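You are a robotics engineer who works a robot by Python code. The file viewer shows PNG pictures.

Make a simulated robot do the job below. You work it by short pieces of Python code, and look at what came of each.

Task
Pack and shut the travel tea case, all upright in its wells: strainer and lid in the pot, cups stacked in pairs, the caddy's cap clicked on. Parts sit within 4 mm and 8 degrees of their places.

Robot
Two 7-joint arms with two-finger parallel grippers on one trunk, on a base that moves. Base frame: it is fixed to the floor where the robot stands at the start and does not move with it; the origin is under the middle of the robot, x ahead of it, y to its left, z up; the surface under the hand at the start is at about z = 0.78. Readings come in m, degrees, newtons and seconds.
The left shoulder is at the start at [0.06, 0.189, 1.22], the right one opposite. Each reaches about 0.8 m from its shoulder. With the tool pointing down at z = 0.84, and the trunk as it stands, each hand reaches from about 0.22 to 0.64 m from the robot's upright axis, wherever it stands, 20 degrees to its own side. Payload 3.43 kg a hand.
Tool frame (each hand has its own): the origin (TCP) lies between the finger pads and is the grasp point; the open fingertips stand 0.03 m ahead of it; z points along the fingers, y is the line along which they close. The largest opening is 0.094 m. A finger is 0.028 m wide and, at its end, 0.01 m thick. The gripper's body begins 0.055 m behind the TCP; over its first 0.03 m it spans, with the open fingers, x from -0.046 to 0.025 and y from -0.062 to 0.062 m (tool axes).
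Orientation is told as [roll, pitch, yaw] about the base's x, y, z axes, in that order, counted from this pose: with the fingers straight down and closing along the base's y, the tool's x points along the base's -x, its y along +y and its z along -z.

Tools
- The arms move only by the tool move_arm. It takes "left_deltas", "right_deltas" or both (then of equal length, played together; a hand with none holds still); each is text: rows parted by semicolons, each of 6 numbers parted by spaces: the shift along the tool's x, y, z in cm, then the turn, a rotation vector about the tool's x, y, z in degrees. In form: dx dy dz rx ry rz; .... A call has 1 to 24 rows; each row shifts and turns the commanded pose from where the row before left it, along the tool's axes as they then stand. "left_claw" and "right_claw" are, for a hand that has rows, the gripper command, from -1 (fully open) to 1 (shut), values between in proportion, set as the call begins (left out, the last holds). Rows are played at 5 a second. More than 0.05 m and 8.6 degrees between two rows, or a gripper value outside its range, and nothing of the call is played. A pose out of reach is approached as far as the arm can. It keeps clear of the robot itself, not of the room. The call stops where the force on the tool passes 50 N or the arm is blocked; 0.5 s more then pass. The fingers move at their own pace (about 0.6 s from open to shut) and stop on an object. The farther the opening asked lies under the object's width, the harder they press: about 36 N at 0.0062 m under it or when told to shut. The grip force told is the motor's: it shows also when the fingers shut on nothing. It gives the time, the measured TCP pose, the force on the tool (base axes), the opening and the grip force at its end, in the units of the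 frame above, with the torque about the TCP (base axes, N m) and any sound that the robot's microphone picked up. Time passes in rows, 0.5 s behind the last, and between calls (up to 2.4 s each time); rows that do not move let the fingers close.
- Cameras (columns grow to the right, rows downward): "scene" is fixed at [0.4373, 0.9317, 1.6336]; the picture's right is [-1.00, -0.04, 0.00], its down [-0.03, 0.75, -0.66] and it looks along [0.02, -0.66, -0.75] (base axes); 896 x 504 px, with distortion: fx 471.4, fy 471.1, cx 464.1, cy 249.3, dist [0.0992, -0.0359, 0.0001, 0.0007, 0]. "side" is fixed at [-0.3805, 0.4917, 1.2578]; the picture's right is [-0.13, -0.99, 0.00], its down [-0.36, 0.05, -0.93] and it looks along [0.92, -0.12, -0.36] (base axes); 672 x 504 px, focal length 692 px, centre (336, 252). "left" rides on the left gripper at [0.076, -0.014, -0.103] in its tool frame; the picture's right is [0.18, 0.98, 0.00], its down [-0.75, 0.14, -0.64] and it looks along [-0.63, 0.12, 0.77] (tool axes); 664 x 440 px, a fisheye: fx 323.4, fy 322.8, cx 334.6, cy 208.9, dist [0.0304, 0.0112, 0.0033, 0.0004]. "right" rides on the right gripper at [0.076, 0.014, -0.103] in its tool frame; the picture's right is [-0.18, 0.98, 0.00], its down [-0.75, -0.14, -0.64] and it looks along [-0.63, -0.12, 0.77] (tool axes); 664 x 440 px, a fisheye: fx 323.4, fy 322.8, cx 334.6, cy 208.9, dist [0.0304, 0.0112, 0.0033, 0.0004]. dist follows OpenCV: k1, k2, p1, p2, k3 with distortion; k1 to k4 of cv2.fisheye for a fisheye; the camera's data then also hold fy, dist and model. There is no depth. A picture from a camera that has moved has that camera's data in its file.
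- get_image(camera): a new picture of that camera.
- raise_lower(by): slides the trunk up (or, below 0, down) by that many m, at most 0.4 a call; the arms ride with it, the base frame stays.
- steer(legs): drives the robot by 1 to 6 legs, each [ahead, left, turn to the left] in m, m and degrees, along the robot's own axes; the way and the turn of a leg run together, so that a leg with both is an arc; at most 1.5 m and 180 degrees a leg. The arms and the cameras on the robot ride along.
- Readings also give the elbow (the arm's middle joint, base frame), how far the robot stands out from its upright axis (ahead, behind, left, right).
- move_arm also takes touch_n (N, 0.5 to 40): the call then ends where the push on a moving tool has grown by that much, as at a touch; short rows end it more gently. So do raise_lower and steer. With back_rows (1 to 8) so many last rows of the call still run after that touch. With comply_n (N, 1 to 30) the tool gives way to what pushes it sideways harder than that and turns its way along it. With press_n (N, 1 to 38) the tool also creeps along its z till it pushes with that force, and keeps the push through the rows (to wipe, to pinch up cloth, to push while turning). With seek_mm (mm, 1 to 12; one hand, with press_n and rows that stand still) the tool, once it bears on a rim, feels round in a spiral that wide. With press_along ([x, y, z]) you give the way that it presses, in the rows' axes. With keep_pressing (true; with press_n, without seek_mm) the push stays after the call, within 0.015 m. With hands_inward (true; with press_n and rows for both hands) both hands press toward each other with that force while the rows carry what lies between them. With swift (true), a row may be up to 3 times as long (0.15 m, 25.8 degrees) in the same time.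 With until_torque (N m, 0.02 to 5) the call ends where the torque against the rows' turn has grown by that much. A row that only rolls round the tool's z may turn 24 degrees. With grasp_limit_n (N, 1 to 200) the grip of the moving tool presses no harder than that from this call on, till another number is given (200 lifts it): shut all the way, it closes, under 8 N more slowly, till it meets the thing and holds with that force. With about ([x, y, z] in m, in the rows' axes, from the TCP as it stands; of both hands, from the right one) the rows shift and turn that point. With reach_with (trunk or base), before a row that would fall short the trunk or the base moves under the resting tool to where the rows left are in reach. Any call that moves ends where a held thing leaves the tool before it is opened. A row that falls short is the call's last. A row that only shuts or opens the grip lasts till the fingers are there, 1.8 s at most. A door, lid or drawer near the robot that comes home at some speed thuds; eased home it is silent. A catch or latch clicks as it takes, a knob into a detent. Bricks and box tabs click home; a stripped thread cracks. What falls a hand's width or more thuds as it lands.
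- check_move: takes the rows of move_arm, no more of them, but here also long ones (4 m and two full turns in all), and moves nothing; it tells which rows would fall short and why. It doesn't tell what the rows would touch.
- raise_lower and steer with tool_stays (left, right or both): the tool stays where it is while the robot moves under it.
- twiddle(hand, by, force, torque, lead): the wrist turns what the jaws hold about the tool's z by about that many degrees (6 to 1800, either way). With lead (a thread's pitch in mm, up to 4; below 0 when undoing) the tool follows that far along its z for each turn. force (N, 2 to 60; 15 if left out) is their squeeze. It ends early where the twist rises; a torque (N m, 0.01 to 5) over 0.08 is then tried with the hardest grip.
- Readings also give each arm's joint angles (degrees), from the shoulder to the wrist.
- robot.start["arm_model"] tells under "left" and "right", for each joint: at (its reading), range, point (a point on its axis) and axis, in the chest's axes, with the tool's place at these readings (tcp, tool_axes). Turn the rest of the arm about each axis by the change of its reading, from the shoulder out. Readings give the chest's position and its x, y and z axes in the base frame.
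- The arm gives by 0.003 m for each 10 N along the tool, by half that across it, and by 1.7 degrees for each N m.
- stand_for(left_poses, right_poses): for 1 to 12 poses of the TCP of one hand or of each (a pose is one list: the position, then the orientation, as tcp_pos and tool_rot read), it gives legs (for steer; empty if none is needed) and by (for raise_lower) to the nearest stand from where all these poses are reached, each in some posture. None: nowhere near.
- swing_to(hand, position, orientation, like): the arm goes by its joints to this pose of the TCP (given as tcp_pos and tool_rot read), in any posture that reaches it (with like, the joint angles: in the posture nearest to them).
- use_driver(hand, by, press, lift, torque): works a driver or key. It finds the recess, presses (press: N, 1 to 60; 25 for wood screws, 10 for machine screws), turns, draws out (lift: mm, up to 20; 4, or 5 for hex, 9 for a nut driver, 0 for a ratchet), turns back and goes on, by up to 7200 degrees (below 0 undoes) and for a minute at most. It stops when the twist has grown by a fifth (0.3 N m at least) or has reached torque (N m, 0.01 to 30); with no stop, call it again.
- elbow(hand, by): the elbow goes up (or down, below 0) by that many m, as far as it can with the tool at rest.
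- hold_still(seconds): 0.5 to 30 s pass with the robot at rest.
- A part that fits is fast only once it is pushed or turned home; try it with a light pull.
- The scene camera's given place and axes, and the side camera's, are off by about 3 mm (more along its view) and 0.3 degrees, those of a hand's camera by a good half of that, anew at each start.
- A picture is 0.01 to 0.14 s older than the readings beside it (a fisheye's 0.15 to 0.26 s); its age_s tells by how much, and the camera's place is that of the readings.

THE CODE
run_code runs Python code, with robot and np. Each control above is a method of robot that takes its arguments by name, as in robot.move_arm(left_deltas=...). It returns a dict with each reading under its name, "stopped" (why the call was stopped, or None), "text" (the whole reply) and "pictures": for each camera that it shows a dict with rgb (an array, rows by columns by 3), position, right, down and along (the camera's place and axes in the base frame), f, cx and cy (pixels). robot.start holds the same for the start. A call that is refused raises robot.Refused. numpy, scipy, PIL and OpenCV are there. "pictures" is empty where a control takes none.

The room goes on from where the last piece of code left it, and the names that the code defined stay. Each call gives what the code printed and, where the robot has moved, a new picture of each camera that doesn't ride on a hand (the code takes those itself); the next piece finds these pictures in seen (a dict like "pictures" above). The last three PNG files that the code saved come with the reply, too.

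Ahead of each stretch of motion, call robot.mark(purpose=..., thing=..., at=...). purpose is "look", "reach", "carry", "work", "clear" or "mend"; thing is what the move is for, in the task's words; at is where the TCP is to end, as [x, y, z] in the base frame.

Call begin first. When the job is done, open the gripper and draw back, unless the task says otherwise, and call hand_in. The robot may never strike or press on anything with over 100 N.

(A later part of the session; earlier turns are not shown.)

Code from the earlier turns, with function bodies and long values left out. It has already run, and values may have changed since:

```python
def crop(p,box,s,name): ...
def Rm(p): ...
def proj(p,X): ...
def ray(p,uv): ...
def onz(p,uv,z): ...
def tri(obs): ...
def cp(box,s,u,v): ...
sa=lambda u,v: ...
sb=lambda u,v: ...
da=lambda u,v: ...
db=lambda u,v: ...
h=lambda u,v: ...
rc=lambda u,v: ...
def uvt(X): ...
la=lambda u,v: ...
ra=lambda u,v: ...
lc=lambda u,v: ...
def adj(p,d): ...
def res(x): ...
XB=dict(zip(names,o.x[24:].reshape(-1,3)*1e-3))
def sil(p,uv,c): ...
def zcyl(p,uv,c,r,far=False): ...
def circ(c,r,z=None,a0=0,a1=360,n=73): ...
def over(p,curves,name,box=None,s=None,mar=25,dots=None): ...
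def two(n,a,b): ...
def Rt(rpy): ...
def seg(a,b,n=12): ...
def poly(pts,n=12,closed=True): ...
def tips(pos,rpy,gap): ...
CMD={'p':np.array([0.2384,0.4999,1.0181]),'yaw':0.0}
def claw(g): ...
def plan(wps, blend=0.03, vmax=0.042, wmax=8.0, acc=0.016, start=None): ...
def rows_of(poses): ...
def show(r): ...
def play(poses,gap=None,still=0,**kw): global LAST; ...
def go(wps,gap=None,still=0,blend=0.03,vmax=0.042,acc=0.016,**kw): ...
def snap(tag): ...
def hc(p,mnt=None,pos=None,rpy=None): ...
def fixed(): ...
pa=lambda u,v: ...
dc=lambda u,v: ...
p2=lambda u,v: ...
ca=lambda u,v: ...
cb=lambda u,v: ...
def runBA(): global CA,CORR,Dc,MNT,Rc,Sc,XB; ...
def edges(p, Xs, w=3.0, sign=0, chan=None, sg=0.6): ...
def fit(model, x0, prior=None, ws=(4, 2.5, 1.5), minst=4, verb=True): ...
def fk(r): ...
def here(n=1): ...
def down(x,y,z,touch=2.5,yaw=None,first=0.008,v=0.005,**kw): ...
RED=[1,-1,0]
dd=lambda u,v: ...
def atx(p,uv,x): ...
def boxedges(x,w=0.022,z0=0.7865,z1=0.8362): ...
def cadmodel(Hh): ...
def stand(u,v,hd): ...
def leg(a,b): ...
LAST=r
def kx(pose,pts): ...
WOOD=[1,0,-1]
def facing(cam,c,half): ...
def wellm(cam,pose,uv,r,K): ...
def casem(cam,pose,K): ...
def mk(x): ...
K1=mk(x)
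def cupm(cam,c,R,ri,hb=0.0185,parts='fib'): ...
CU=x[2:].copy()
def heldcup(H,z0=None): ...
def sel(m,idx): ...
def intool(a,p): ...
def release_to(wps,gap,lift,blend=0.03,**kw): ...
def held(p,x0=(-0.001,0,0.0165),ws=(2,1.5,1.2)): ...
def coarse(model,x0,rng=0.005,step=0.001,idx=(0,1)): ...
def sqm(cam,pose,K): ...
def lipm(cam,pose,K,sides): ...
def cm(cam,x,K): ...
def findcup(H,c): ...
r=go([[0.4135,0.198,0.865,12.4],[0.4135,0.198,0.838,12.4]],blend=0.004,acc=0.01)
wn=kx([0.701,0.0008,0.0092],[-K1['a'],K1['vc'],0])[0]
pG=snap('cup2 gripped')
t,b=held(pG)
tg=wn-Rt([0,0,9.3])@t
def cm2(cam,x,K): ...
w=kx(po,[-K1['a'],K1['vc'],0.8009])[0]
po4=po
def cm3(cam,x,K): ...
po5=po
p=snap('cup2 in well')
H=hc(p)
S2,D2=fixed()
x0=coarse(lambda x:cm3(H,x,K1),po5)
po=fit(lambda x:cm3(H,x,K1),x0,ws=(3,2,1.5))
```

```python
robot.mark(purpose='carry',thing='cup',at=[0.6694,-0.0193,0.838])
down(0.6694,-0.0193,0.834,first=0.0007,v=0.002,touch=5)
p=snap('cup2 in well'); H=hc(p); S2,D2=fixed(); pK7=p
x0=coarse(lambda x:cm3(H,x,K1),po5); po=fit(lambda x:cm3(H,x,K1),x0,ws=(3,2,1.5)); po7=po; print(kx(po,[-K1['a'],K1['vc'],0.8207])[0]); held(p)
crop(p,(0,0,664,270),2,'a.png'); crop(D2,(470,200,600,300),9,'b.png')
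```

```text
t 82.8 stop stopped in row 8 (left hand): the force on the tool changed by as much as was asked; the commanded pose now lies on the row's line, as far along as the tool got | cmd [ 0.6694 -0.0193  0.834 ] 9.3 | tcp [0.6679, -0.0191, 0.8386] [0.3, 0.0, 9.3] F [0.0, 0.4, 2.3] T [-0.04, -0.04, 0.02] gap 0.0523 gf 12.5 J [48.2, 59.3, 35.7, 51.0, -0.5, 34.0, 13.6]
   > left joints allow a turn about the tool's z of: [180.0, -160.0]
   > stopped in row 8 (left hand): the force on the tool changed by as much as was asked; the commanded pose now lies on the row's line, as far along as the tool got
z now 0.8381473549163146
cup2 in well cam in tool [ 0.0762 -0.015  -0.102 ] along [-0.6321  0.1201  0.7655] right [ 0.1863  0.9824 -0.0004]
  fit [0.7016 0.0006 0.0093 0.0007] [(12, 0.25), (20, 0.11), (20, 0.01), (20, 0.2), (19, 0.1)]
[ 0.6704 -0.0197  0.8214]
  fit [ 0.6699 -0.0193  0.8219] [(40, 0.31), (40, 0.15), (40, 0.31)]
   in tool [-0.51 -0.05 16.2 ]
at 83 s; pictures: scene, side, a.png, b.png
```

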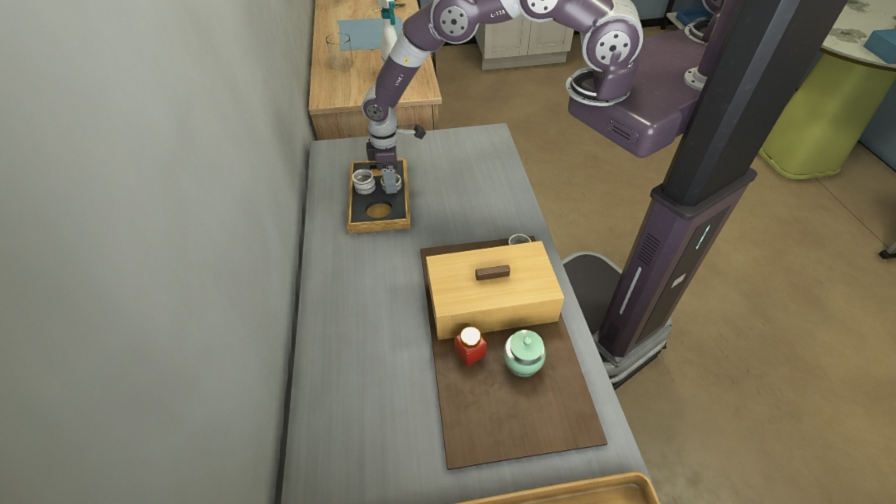

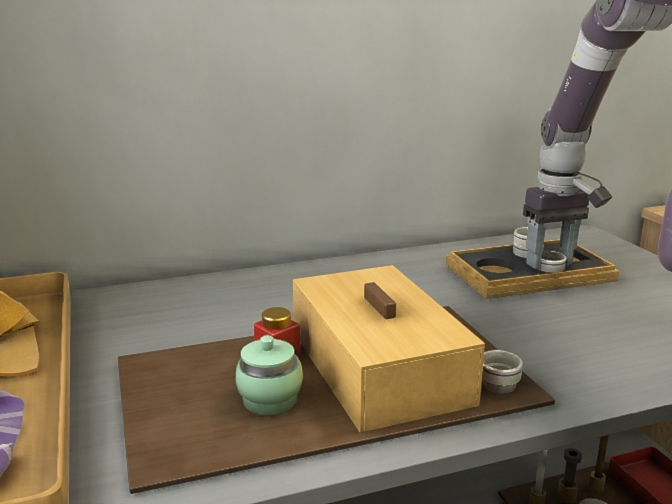

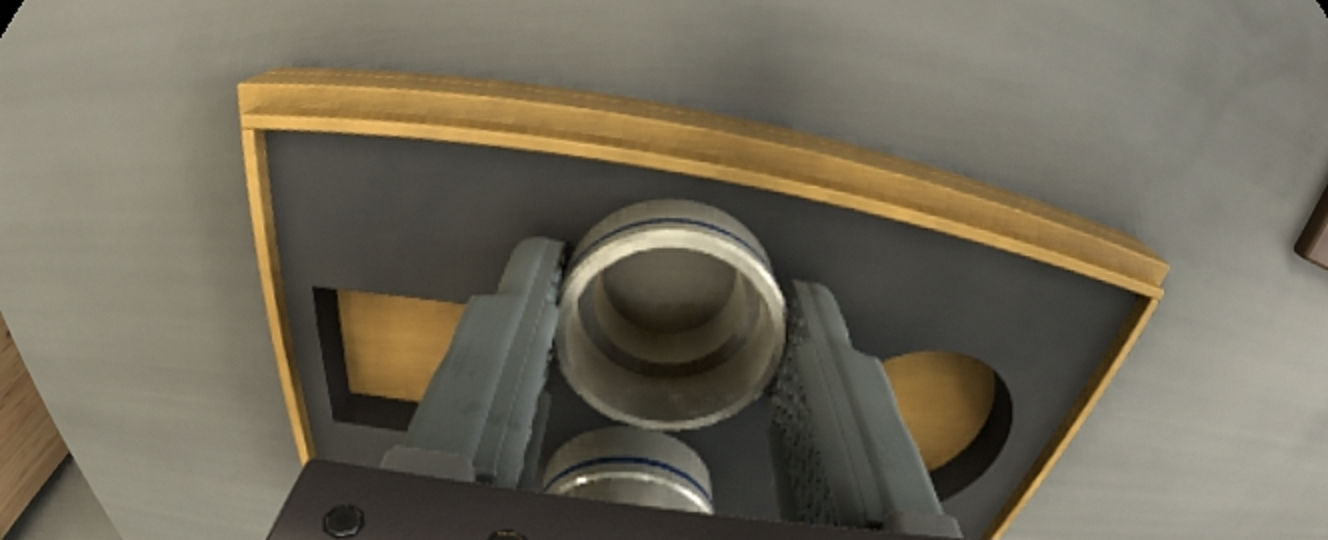

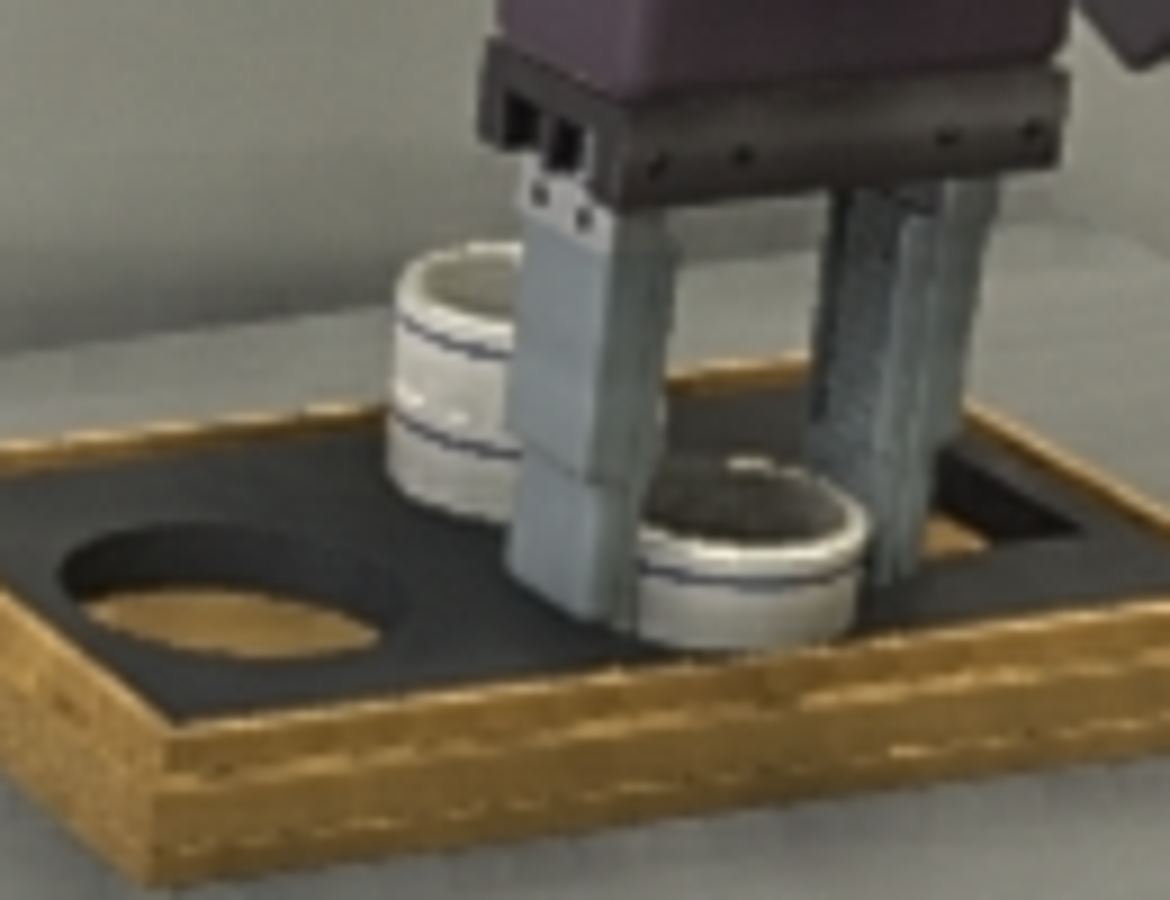

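```python
c1=XB['cup1']
x0,y0=CMD['p'][:2]
P_=np.vstack([here(2),plan([[x0,y0,0.885,9.3],[c1[0],c1[1]-.001,0.915,75],[c1[0],c1[1]-.001,0.872,75]],blend=[0.018,0.025],acc=0.012)])
print(len(P_),robot.check_move(left_deltas=';'.join(rows_of(P_)))['text'])
robot.mark(purpose='reach',thing='cup',at=[c1[0],c1[1],0.839])
play(P_,gap=0.066,still=min(3,24-len(P_)))
p=snap('over cup1'); H=hc(p); S2,D2=fixed(); pcv3=p
a=findcup(H,c1)
over(H,[m[1] for m in cupm(H,a,*CU)]+[poly([XB[k] for k in ('cvNL','cvFL','cvFR','cvNR')],60)],'a.png',box=(0,0,664,300),s=2)
```

```text
17 every row is in reach
t 87.9 stop None | cmd [0.339  0.1862 0.872 ] 75.0 | tcp [0.3359, 0.1862, 0.8737] [0.2, -0.1, 75.1] F [-0.2, 0.3, 0.3] T [-0.04, -0.02, 0.02] gap 0.066 gf 0.1 J [103.3, 4.3, 82.7, 89.1, -3.0, 3.9, 26.7]
   > left joints allow a turn about the tool's z of: [360.0, -310.0]
over cup1 cam in tool [ 0.075  -0.0151 -0.102 ] along [-0.6301  0.1185  0.7674] right [ 0.1838  0.983  -0.0007]
  fit [0.3406 0.1889 0.8196] [(40, 0.2), (40, 0.21), (40, 0.3)]
a.png box (0, 0, 664, 300) s 2
at 88 s; pictures: scene, side, a.png
```

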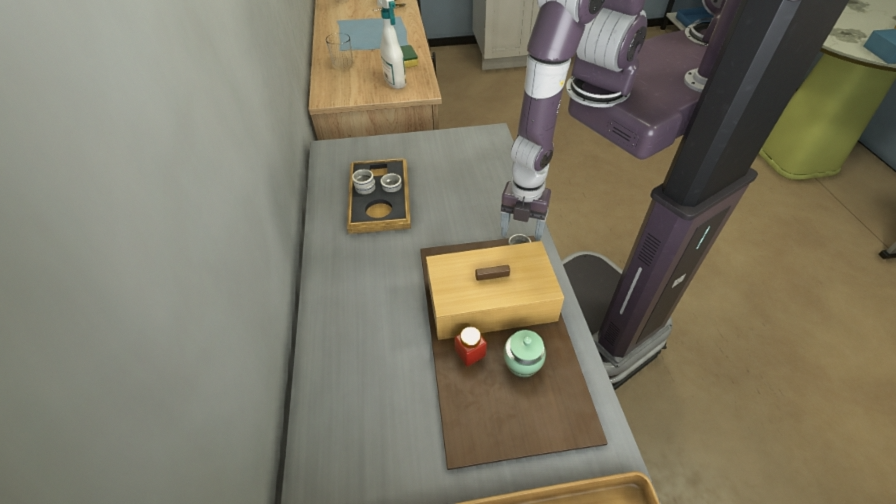

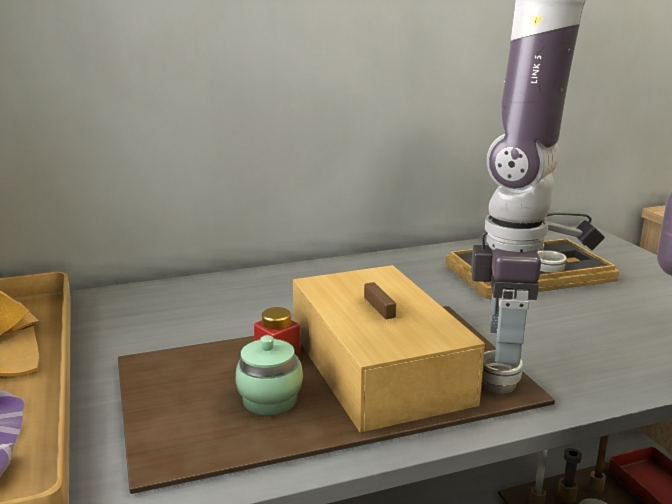

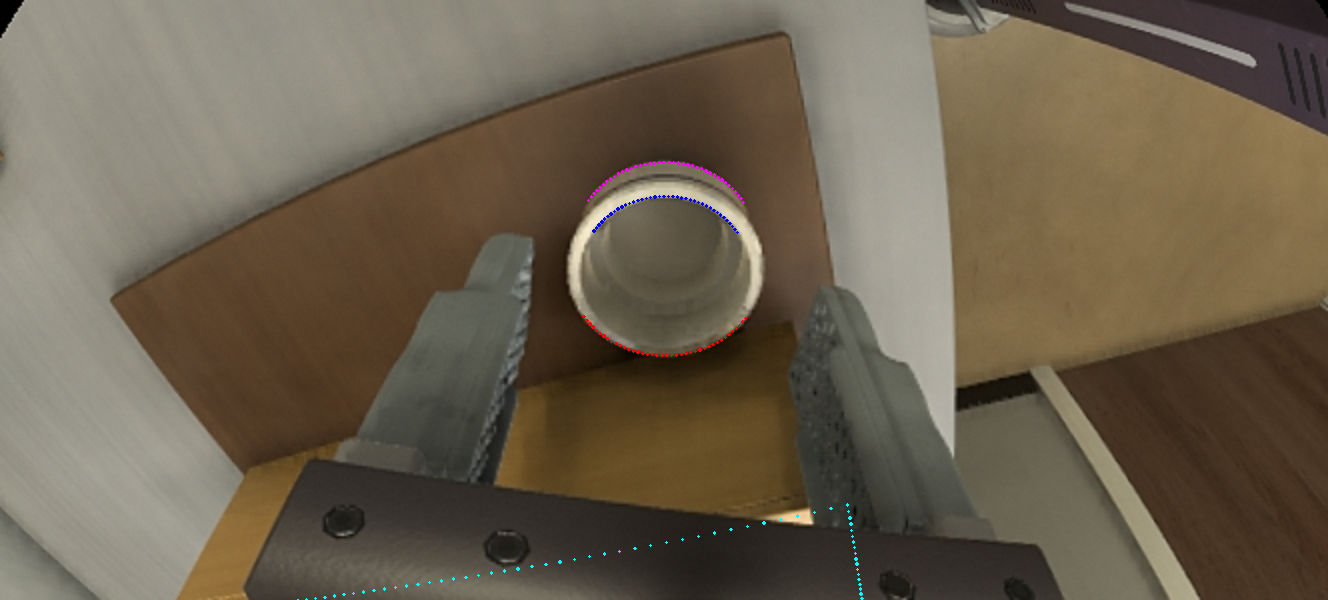

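```python
def with_tail(wps,z,blend,step=0.005,acc=0.014):
    P_=plan(wps,blend=blend,acc=acc); n=int(np.ceil((P_[-1,2]-z)/step)); T_=np.repeat(P_[-1:],n,0); T_[:,2]=np.linspace(P_[-1,2],z,n+1)[1:]
    return np.vstack([P_,T_])
def playlong(P_,gap=None,still=2,**kw):
    if len(P_)+still<=24: return play(P_,gap,still,**kw)
    d=np.linalg.norm(np.diff(P_[:,:3],axis=0),axis=1); k=24
    cand=[i for i in range(max(1,len(P_)+still-24),min(24,len(P_)-1)+1)]; k=min(cand,key=lambda i:(round(d[i-1],3),-i))
    r=play(P_[:k],gap,**kw); assert not r['stopped']; return play(P_[k:],None,still,**kw)
r=go([[0.3397,0.188,0.864,75],[0.3397,0.188,0.838,75]],blend=0.004,acc=0.01); assert not r['stopped']
robot.mark(purpose='carry',thing='cup',at=[0.6694,-0.0195,0.858])
play(here(4),gap=0,grasp_limit_n=15)
pG=snap('cup1 gripped'); t,b=held(pG); over(hc(pG),[m[1] for m in cupm(hc(pG),b,*CU)],'a.png',box=(270,90,400,225),s=6)
assert 0.047<LAST['left_finger_gap']<0.056
tg=np.array([0.6698,-0.0197,0])-Rt([0,0,9.3])@t
playlong(with_tail([[0.3397,0.188,0.91,70],[tg[0],tg[1],0.925,9.3],[tg[0],tg[1],0.90,9.3]],0.882,[0.03,0.025]))
p=snap('cup1 over near'); H=hc(p); S2,D2=fixed()
x0=coarse(lambda x:cm3(H,x,K1),po7); po=fit(lambda x:cm3(H,x,K1),x0,ws=(3,2,1.5)); w=kx(po,[-K1['a'],K1['vc'],0.8207])[0]; print('near',w,'target',w-Rt([0,0,9.3])@t)
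lc_=fit(lambda x:cupm(H,[x[0],x[1],w[2]],*CU,parts='ib'),w[:2],ws=(2,1.5)); print('target by cup',lc_-(Rt([0,0,9.3])@t)[:2])
over(H,[m[1] for m in cm3(H,po,K1)+cupm(H,[lc_[0],lc_[1],w[2]],*CU,parts='ib')+cupm(H,CMD['p']+Rt([0,0,9.3])@t,*CU)],'b.png',box=(150,30,520,240),s=3.5)
```

```text
t 89.2 stop None | cmd [0.3397 0.188  0.838 ] 75.0 | tcp [0.3387, 0.1878, 0.8392] [0.1, 0.1, 75.1] F [0.1, 0.4, 0.0] T [0.0, 0.02, 0.0] gap 0.066 gf 0.2 J [103.3, 13.3, 85.2, 80.7, -6.1, 0.9, 29.8]
   > left joints allow a turn about the tool's z of: [360.0, -310.0]
t 90.9 stop None | cmd [0.3397 0.188  0.838 ] 75.0 | tcp [0.3386, 0.1882, 0.8394] [0.0, 0.0, 75.1] F [0.3, -0.9, -0.3] T [0.0, 0.02, 0.01] gap 0.0519 gf 13.4 J [103.5, 14.8, 83.0, 82.3, -5.8, -0.1, 29.4]
   > left joints allow a turn about the tool's z of: [360.0, -310.0]
cup1 gripped cam in tool [ 0.0763 -0.0136 -0.1018] along [-0.6307  0.1199  0.7667] right [ 0.1863  0.9824 -0.0005]
  fit [0.3404 0.19   0.8213] [(40, 0.19), (40, 0.29), (39, 0.42)]
   in tool [-2.06 -0.15 16.68]
a.png box (270, 90, 400, 225) s 6
t 95.4 stop None | cmd [ 0.6677 -0.0199  0.882 ] 9.3 | tcp [0.6681, -0.0178, 0.8827] [0.3, 0.2, 9.2] F [0.0, -0.2, -0.5] T [-0.02, 0.0, 0.0] gap 0.0519 gf 13.4 J [48.3, 55.5, 28.0, 62.9, -0.4, 33.7, 13.1]
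   > left joints allow a turn about the tool's z of: [180.0, -160.0]
cup1 over near cam in tool [ 0.0774 -0.0143 -0.1007] along [-0.6311  0.1178  0.7666] right [ 0.1831  0.983  -0.0003]
  fit [ 0.7011 -0.0009  0.0096  0.0012] [(12, 0.2), (20, 0.11), (20, 0.1), (25, 0.11), (19, 0.09)]
near [ 0.67   -0.0213  0.8219] target [ 0.668  -0.0215  0.8386]
  fit [ 0.6696 -0.021 ] [(40, 0.11), (40, 0.2)]
target by cup [ 0.6676 -0.0212]
b.png box (150, 30, 520, 240) s 3.5
at 95 s; pictures: scene, side, a.png, b.png
```

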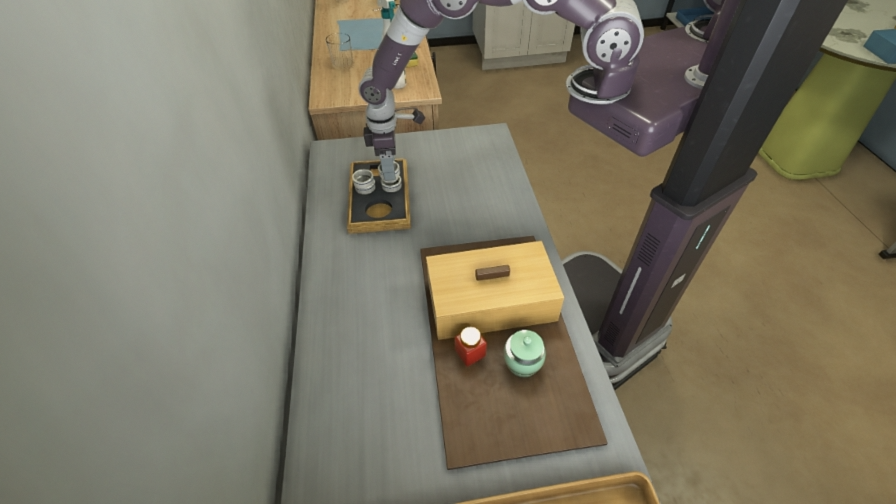

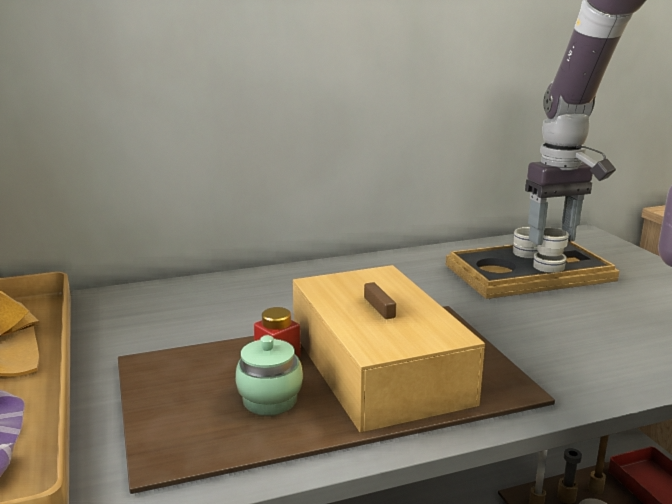

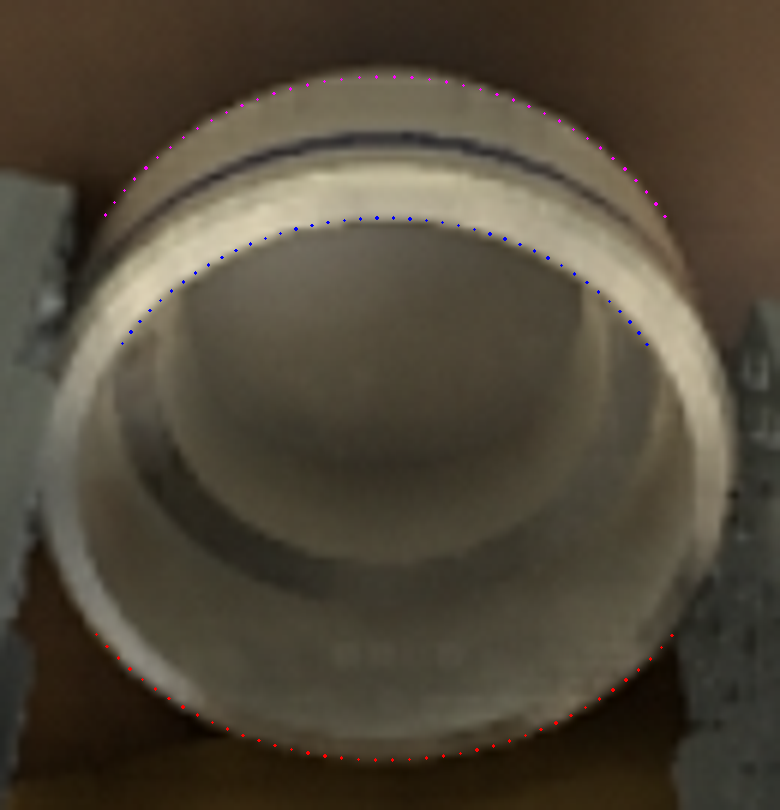

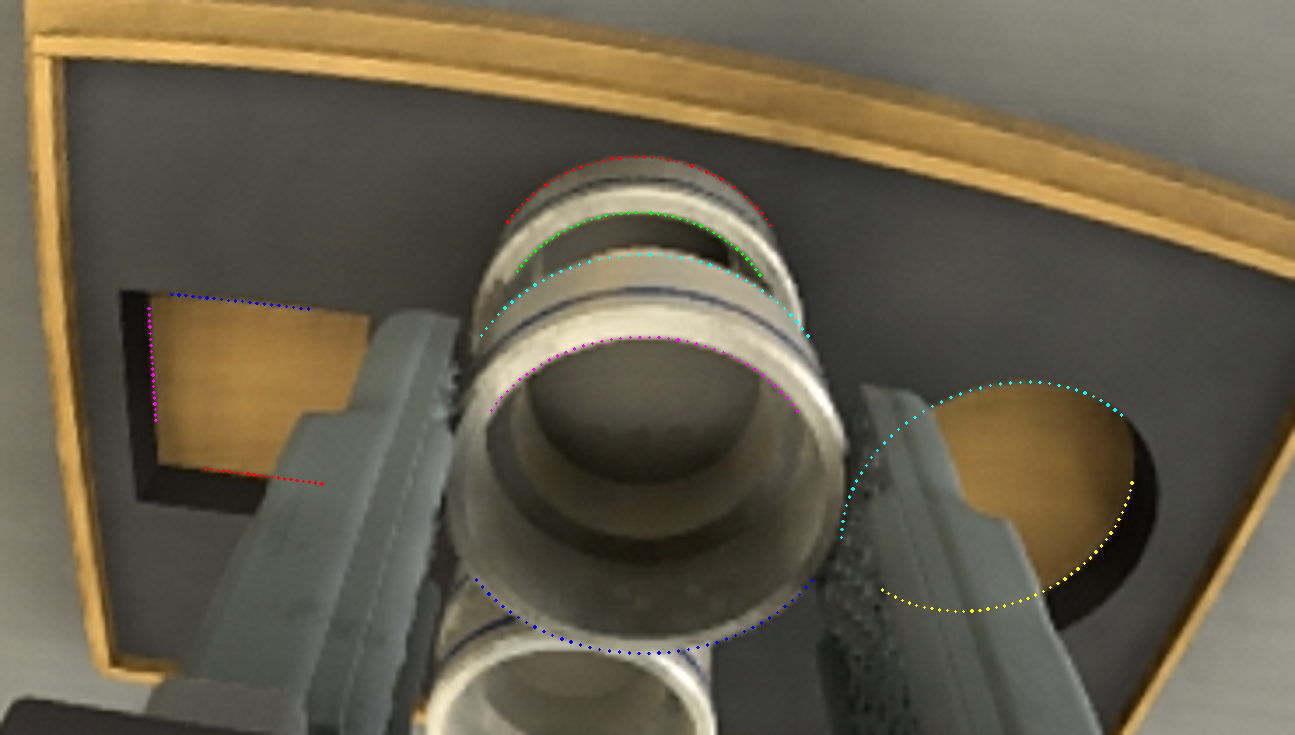

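```python
pK8=p; po8=po
robot.mark(purpose='carry',thing='cup',at=[0.6677,-0.0208,0.858])
down(0.6677,-0.0208,0.853,first=0.004,v=0.004,touch=4.5)
p=snap('cup1 stacked'); H=hc(p); S2,D2=fixed()
x0=coarse(lambda x:cm3(H,x,K1),po8); po=fit(lambda x:cm3(H,x,K1),x0,ws=(3,2,1.5)); print(kx(po,[-K1['a'],K1['vc'],0.8207])[0]); held(p)
crop(p,(0,0,664,270),2,'a.png'); crop(D2,(470,200,600,300),9,'b.png')
```

```text
t 97.6 stop stopped in row 8 (left hand): the force on the tool changed by as much as was asked; the commanded pose now lies on the row's line, as far along as the tool got | cmd [ 0.6677 -0.0208  0.853 ] 9.3 | tcp [0.6659, -0.0205, 0.8585] [0.3, 0.1, 9.2] F [-0.7, -1.3, 1.1] T [-0.06, -0.04, -0.01] gap 0.0519 gf 13.1 J [48.2, 59.2, 28.0, 60.7, -0.4, 32.3, 13.2]
   > left joints allow a turn about the tool's z of: [180.0, -160.0]
   > stopped in row 8 (left hand): the force on the tool changed by as much as was asked; the commanded pose now lies on the row's line, as far along as the tool got
z now 0.8583272647707317
cup1 stacked cam in tool [ 0.0765 -0.0147 -0.1022] along [-0.631   0.1171  0.7668] right [0.1829 0.9831 0.0004]
  fit [ 0.702  -0.0001  0.0096  0.0006] [(10, 0.3), (20, 0.1), (20, 0.1), (23, 0.13), (19, 0.09)]
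[ 0.671  -0.0205  0.8213]
  fit [ 0.6678 -0.0215  0.8438] [(35, 0.19), (6, 0.87), (35, 0.41)]
   in tool [-0.01 -0.73 14.5 ]
at 98 s; pictures: scene, side, a.png, b.png
```

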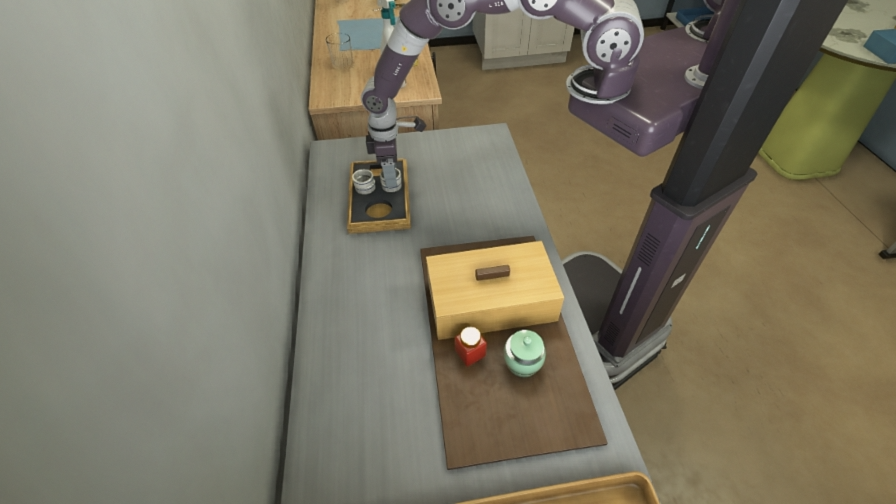

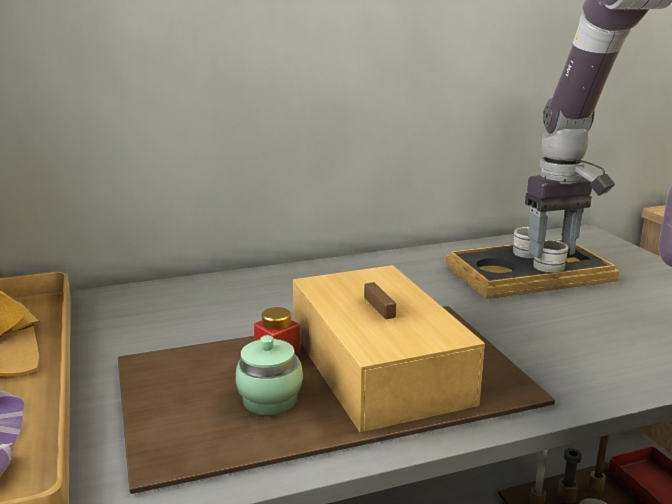

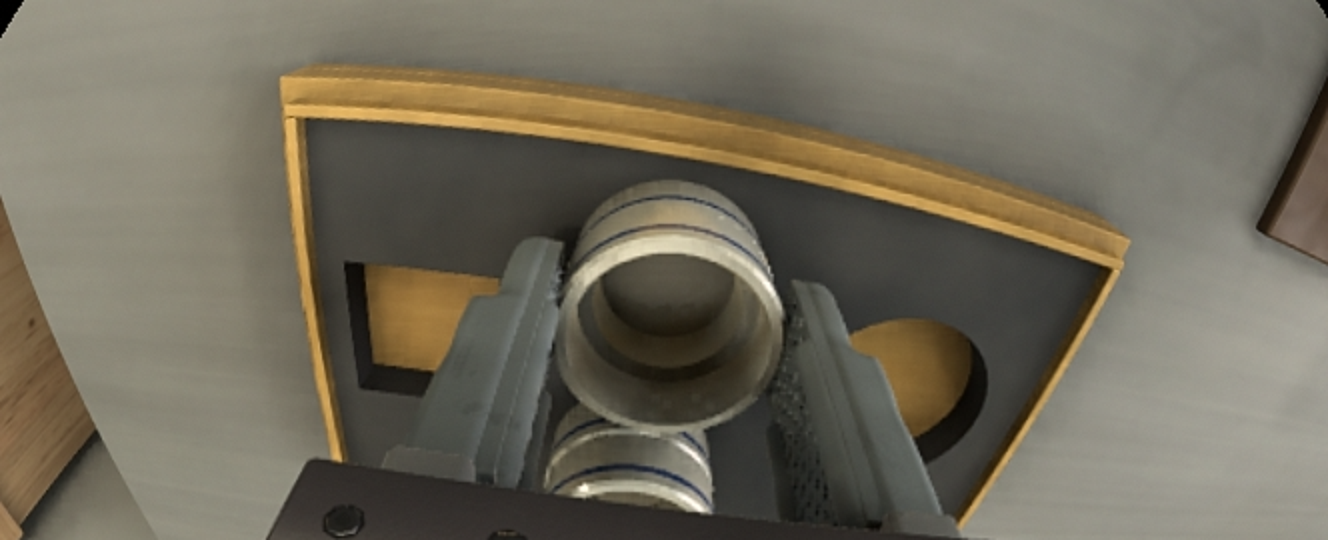

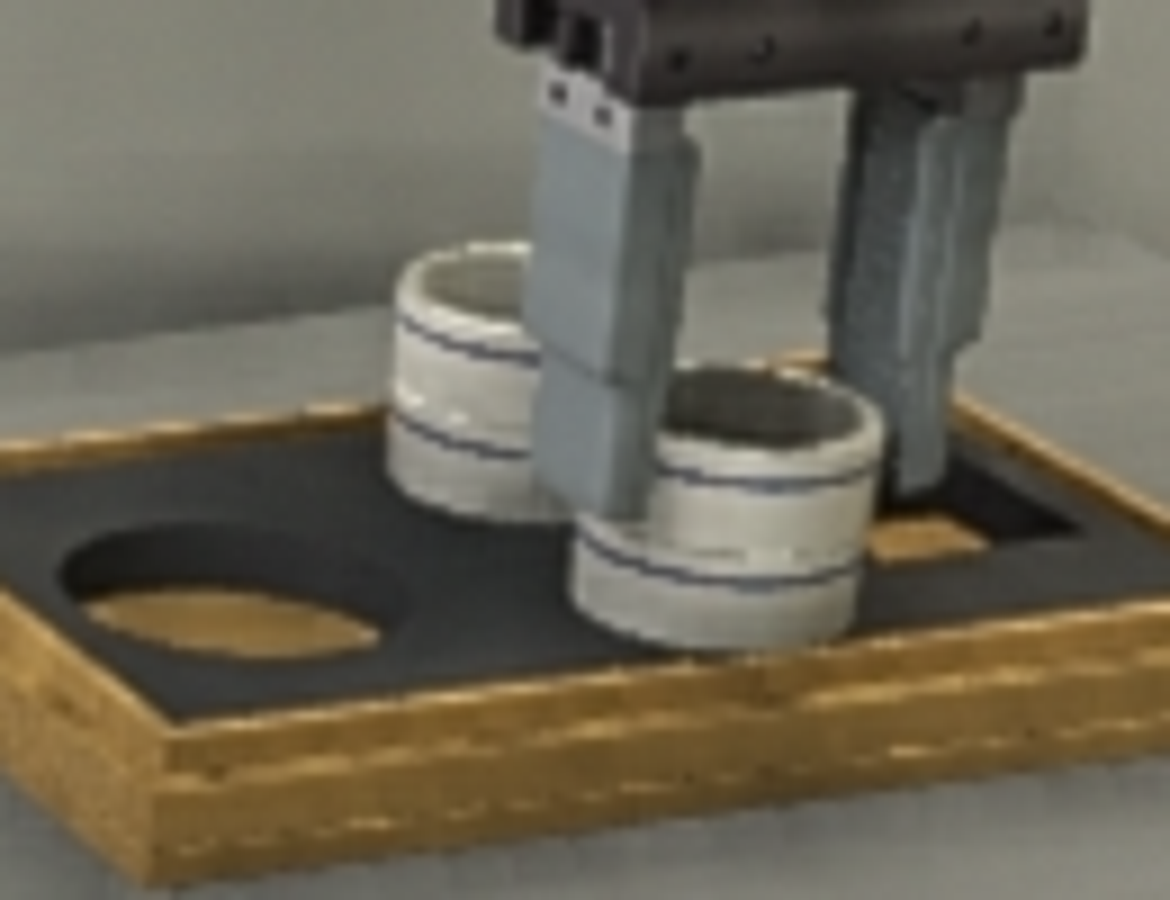

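```python
x0,y0=CMD['p'][:2]
P_=np.vstack([here(2),plan([[x0,y0,0.91,9.3],[0.56,0.22,0.945,-22],[0.4459,0.4603,0.94,-54.9],[0.4459,0.4603,0.895,-54.9]],blend=[0.02,0.1,0.022],acc=0.013)])
print(len(P_),robot.check_move(left_deltas=';'.join(rows_of(P_)))['text'])
robot.mark(purpose='reach',thing='caddy',at=[0.4459,0.4603,0.842])
playlong(P_,gap=0.064)
p=snap('over caddy'); H=hc(p); S2,D2=fixed(); pcv4=p
crop(p,(0,0,664,280),2,'a.png'); crop(D2,(470,200,600,300),9,'b.png')
e=boxedges([0.4459,0.4603,0.0351],w=0.023,z0=0.7855)
cv=[np.vstack([e((a,b,z),(c_,d,z)) for (a,b,c_,d) in [(-1,-1,1,-1),(1,-1,1,1),(1,1,-1,1),(-1,1,-1,-1)]]) for z in (0,1)]+[circ([0.4459,0.4603],0.0186,0.8517)]
over(H,cv,'c.png',mar=15)
```

```text
20 every row is in reach
t 102.9 stop None | cmd [0.4459 0.4603 0.895 ] -54.9 | tcp [0.4452, 0.4609, 0.8966] [-0.1, 0.2, -55.1] F [0.5, 0.6, 0.7] T [0.01, -0.01, -0.02] gap 0.064 gf 0.0 J [112.9, 62.7, 20.9, 53.4, -0.2, 42.8, -115.9]
   > left joints allow a turn about the tool's z of: [50.0, -280.0]
over caddy cam in tool [ 0.0752 -0.0159 -0.1021] along [-0.6313  0.1199  0.7663] right [ 0.1841  0.9829 -0.0022]
c.png box (274, 44, 400, 186) s 7
at 103 s; pictures: scene, side, a.png, b.png, c.png
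```

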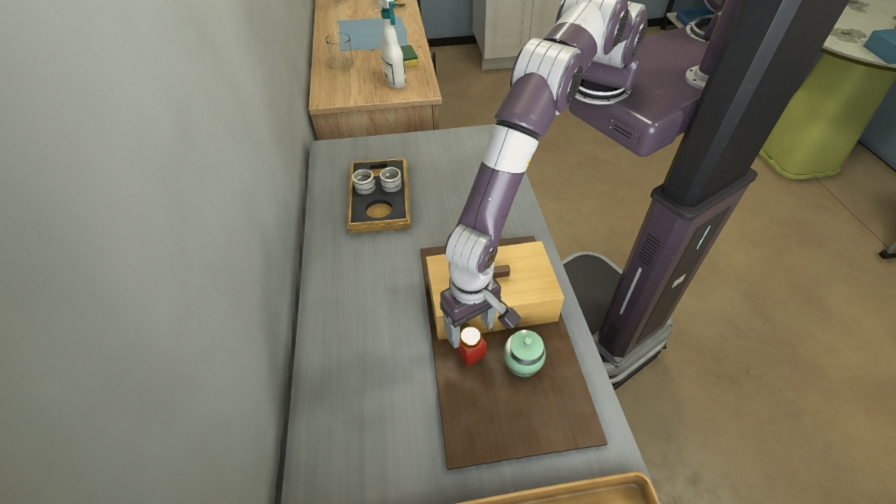

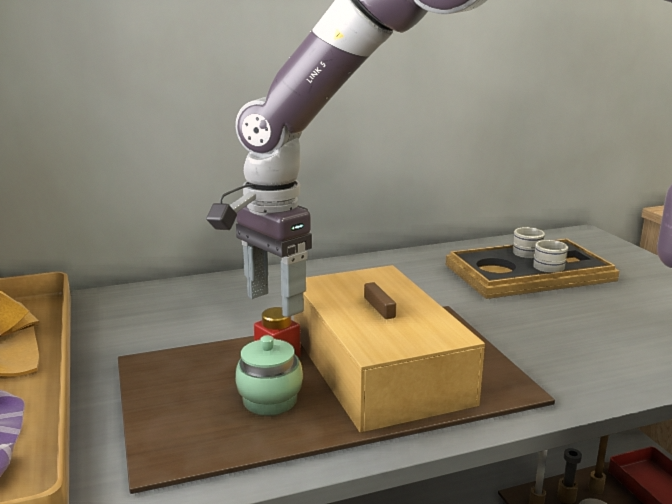

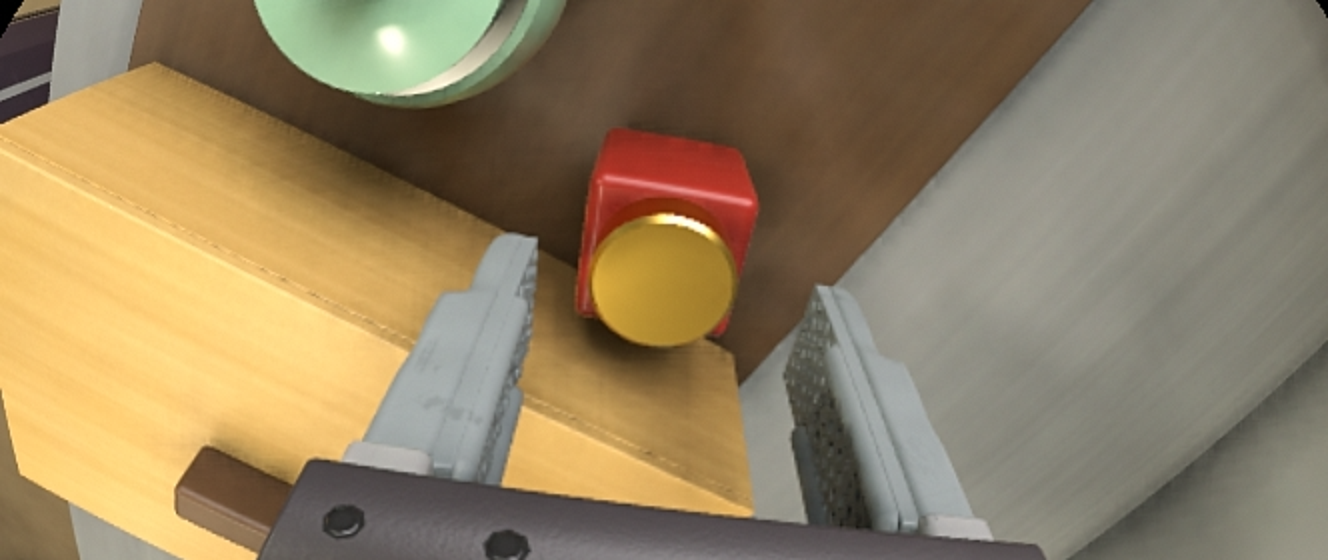

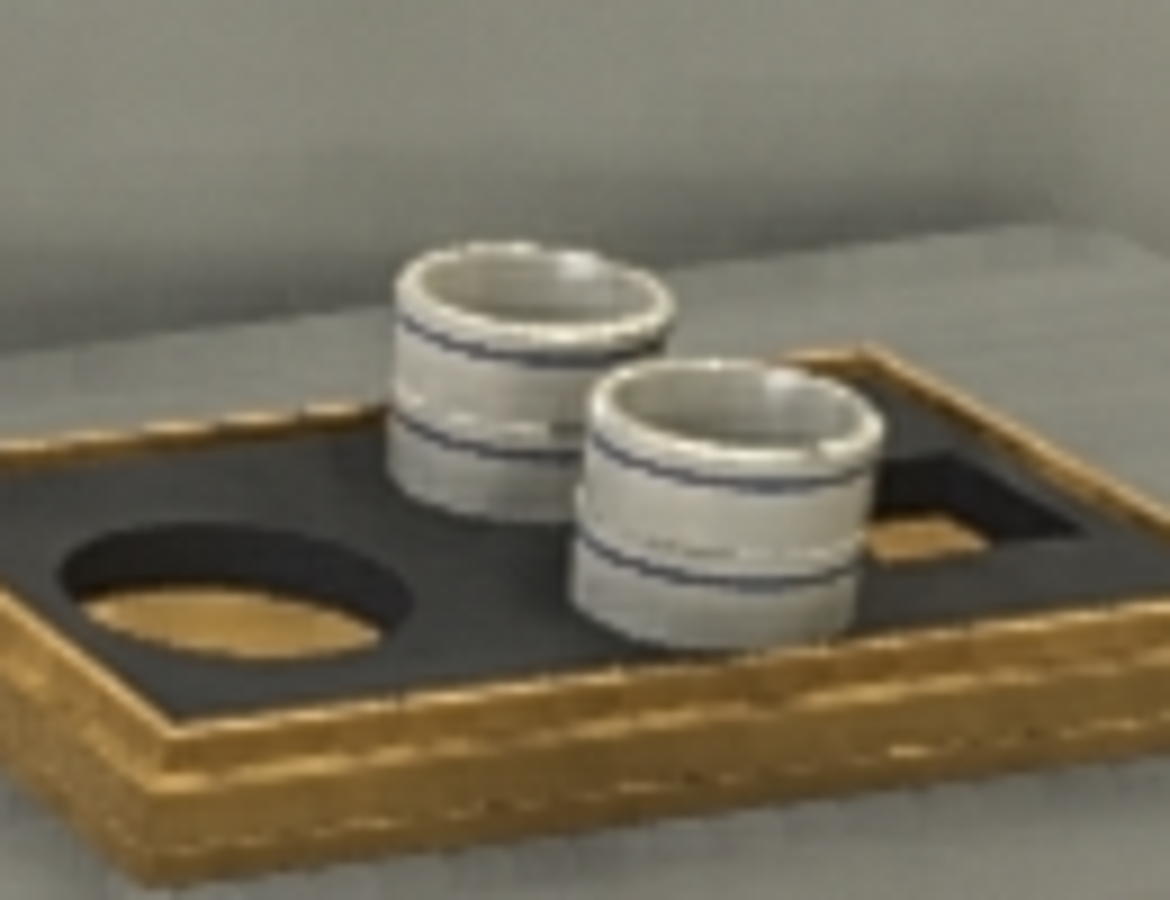

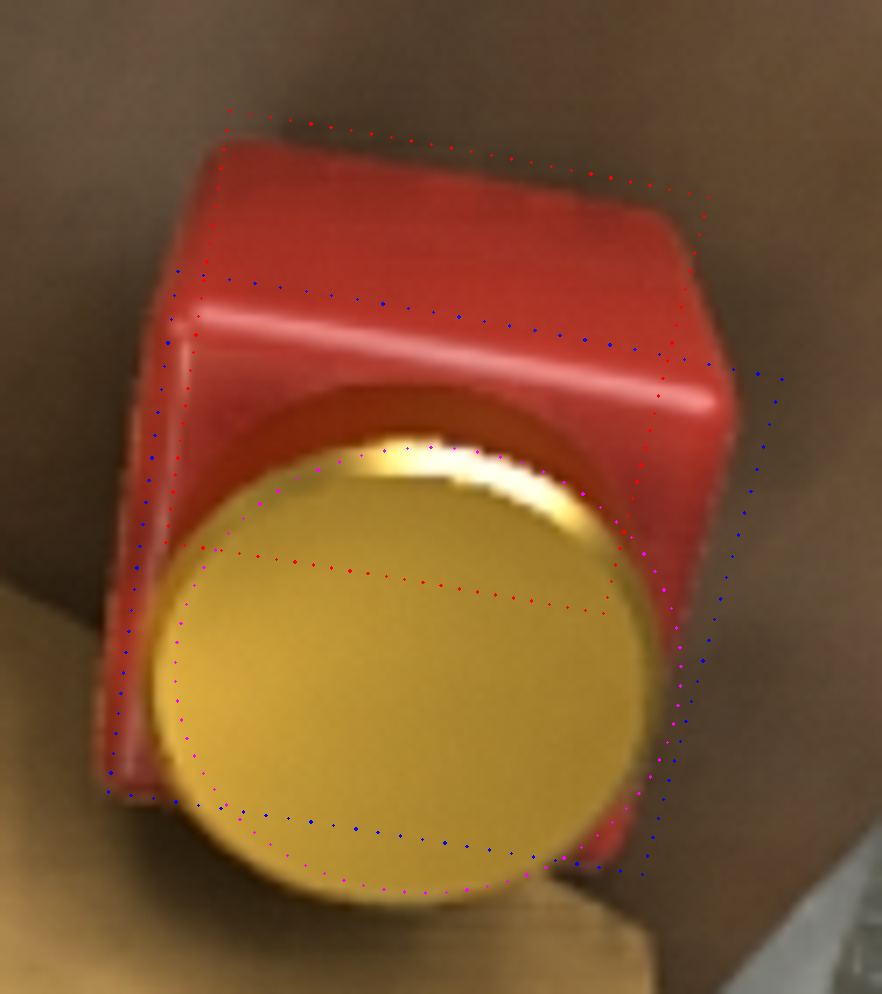

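```python
def rsil(cam,Xs,rr,centre):
    t=np.gradient(Xs,axis=0); v=Xs-cam['position']; n=np.cross(t,v); n/=np.linalg.norm(n,axis=1,keepdims=True)
    n*=np.sign(((Xs-centre)*n).sum(1))[:,None]; return Xs+rr*n
def cadm(cam,x,w=0.0225,rr=0.002,hgt=0.0505,hcap=0.0665,parts='bslrc'):
    # x: x,y,yaw/1000,z of the bottom ; camera is on the +y side of the caddy's frame
    a=w-rr; c=kx(x,[0,0,hgt/2])[0]; m=[]; E=lambda A,B,n=20: rsil(cam,kx(x,seg(A,B,n)),rr,c)
    if 'b' in parts: m.append((cam,E([-.85*a,a,rr],[.85*a,a,rr],30),0,RED))
    if 's' in parts: m+=[(cam,E([s*a,a,.006],[s*a,a,hgt-.008]),0,RED) for s in (1,-1)]
    if 'l' in parts: m.append((cam,E([-a,.8*a,hgt-rr],[-a,-.8*a,hgt-rr]),0,RED))
    if 'r' in parts: m.append((cam,E([a,.8*a,hgt-rr],[a,0.1*a,hgt-rr]),0,RED))
    if 'c' in parts:
        cc=kx(x,[0,0,hcap-0.0015])[0]; a0,a1=facing(cam,cc,40); m.append((cam,rsil(cam,circ(cc,0.0193-0.0015,None,a0+180,a1+180,40),0.0015,cc-[0,0,.005]),0,WOOD))
    return m
x0=coarse(lambda x:cadm(H,x),[0.4459,0.4603,0.0351,0.7855],rng=0.003,step=0.0005)
xc=fit(lambda x:cadm(H,x[:4],x[4],hcap=x[5]),list(x0)+[0.0225,0.0665],ws=(3,2,1.5),prior=[1,1,1,0.001,0.001,0.001])
over(H,[m[1] for m in cadm(H,xc[:4],xc[4],hcap=xc[5])],'a.png',mar=15)
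```

```text
fit [0.4438 0.4593 0.035  0.7907 0.022  0.0638] [(30, 0.1), (20, 0.05), (20, 0.2), (20, 0.2), (20, 0.0), (40, 0.2)]
a.png box (272, 48, 392, 187) s 7
at 103 s; pictures: a.png
```

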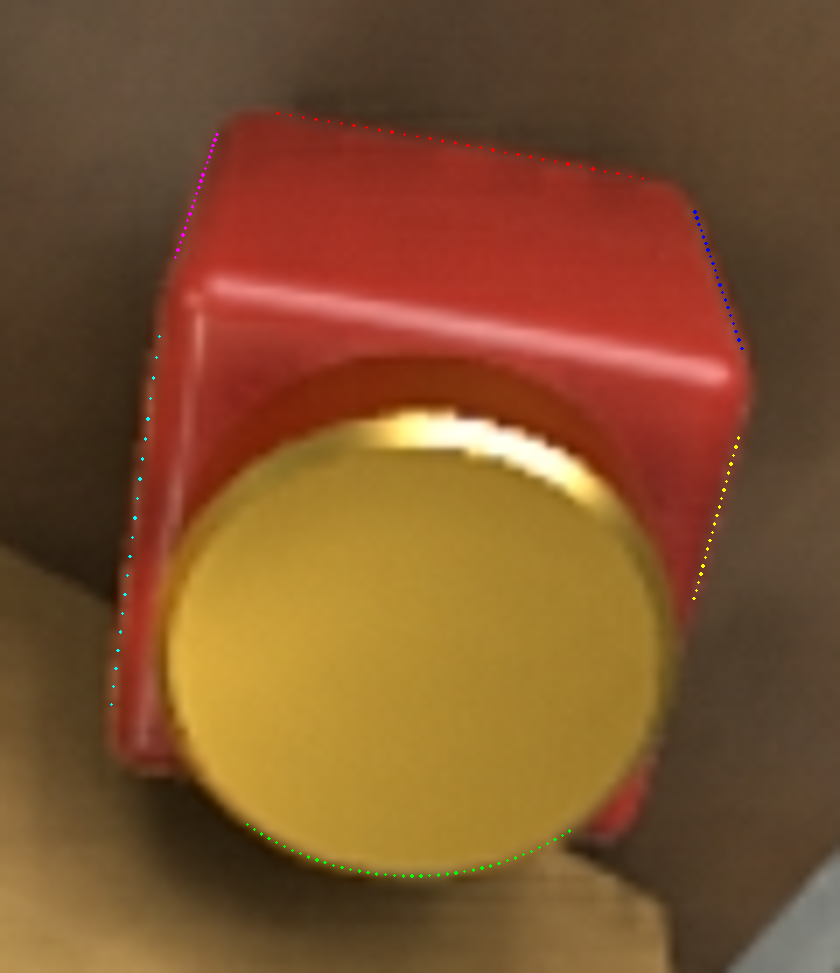

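```python
xc=fit(lambda x:cadm(H,x[:4],x[4],hgt=0.046,hcap=x[5]),[0.4438,0.4593,0.035,0.7907,0.0222,0.0625],ws=(3,2,1.5),prior=[1,1,1,0.0005,0.001,0.0005])
r=go([[0.4447,0.4595,0.885,-55],[0.4447,0.4595,0.843,-55]],blend=0.004,acc=0.01,vmax=0.02); assert not r['stopped']
robot.mark(purpose='carry',thing='caddy',at=[0.715,-0.085,0.843])
play(here(4),gap=0,grasp_limit_n=20)
pG=snap('caddy gripped'); HG=hc(pG); pGc=pG
x0=coarse(lambda x:cadm(HG,x,xc[4],hgt=0.046,hcap=xc[5],parts='bsc'),[0.4447,0.4595,0.035,xc[3]],rng=0.003,step=0.0005)
xg=fit(lambda x:cadm(HG,x,xc[4],hgt=0.046,hcap=xc[5],parts='bsc'),x0,ws=(3,2,1.5))
t=intool([xg[0],xg[1],xg[3]],pG); print(t*1e3)
over(HG,[m[1] for m in cadm(HG,xg,xc[4],hgt=0.046,hcap=xc[5])],'a.png',mar=20)
```

```text
fit [0.4392 0.4641 0.035  0.8087 0.0202 0.0556] [(30, 0.11), (20, 0.05), (20, 0.2), (20, 0.15), (20, 0.01), (40, 0.2)]
t 104.2 stop None | cmd [0.4447 0.4595 0.843 ] -55.0 | tcp [0.4447, 0.4605, 0.8437] [-0.1, 0.2, -55.1] F [0.3, 0.2, 0.3] T [0.02, 0.01, -0.02] gap 0.064 gf 0.0 J [112.9, 71.8, 19.7, 47.5, -0.2, 40.9, -115.9]
   > left joints allow a turn about the tool's z of: [50.0, -280.0]
t 106.0 stop None | cmd [0.4447 0.4595 0.843 ] -55.0 | tcp [0.4449, 0.4602, 0.8452] [-0.2, 0.1, -55.1] F [0.7, 0.1, 0.3] T [0.02, -0.06, -0.03] gap 0.0454 gf 17.7 J [112.9, 71.7, 19.7, 47.6, -0.2, 41.0, -116.0]
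   > left joints allow a turn about the tool's z of: [50.0, -280.0]
caddy gripped cam in tool [ 0.0758 -0.0152 -0.1017] along [-0.632   0.1199  0.7656] right [ 0.1846  0.9829 -0.0016]
  fit [0.4425 0.4636 0.0327 0.809 ] [(0, None), (15, 0.09), (4, 0.1), (18, 0.28)]
[ 4.6813  0.5455 33.991 ]
a.png box (260, 78, 423, 274) s 5
at 106 s; pictures: scene, side, a.png
```

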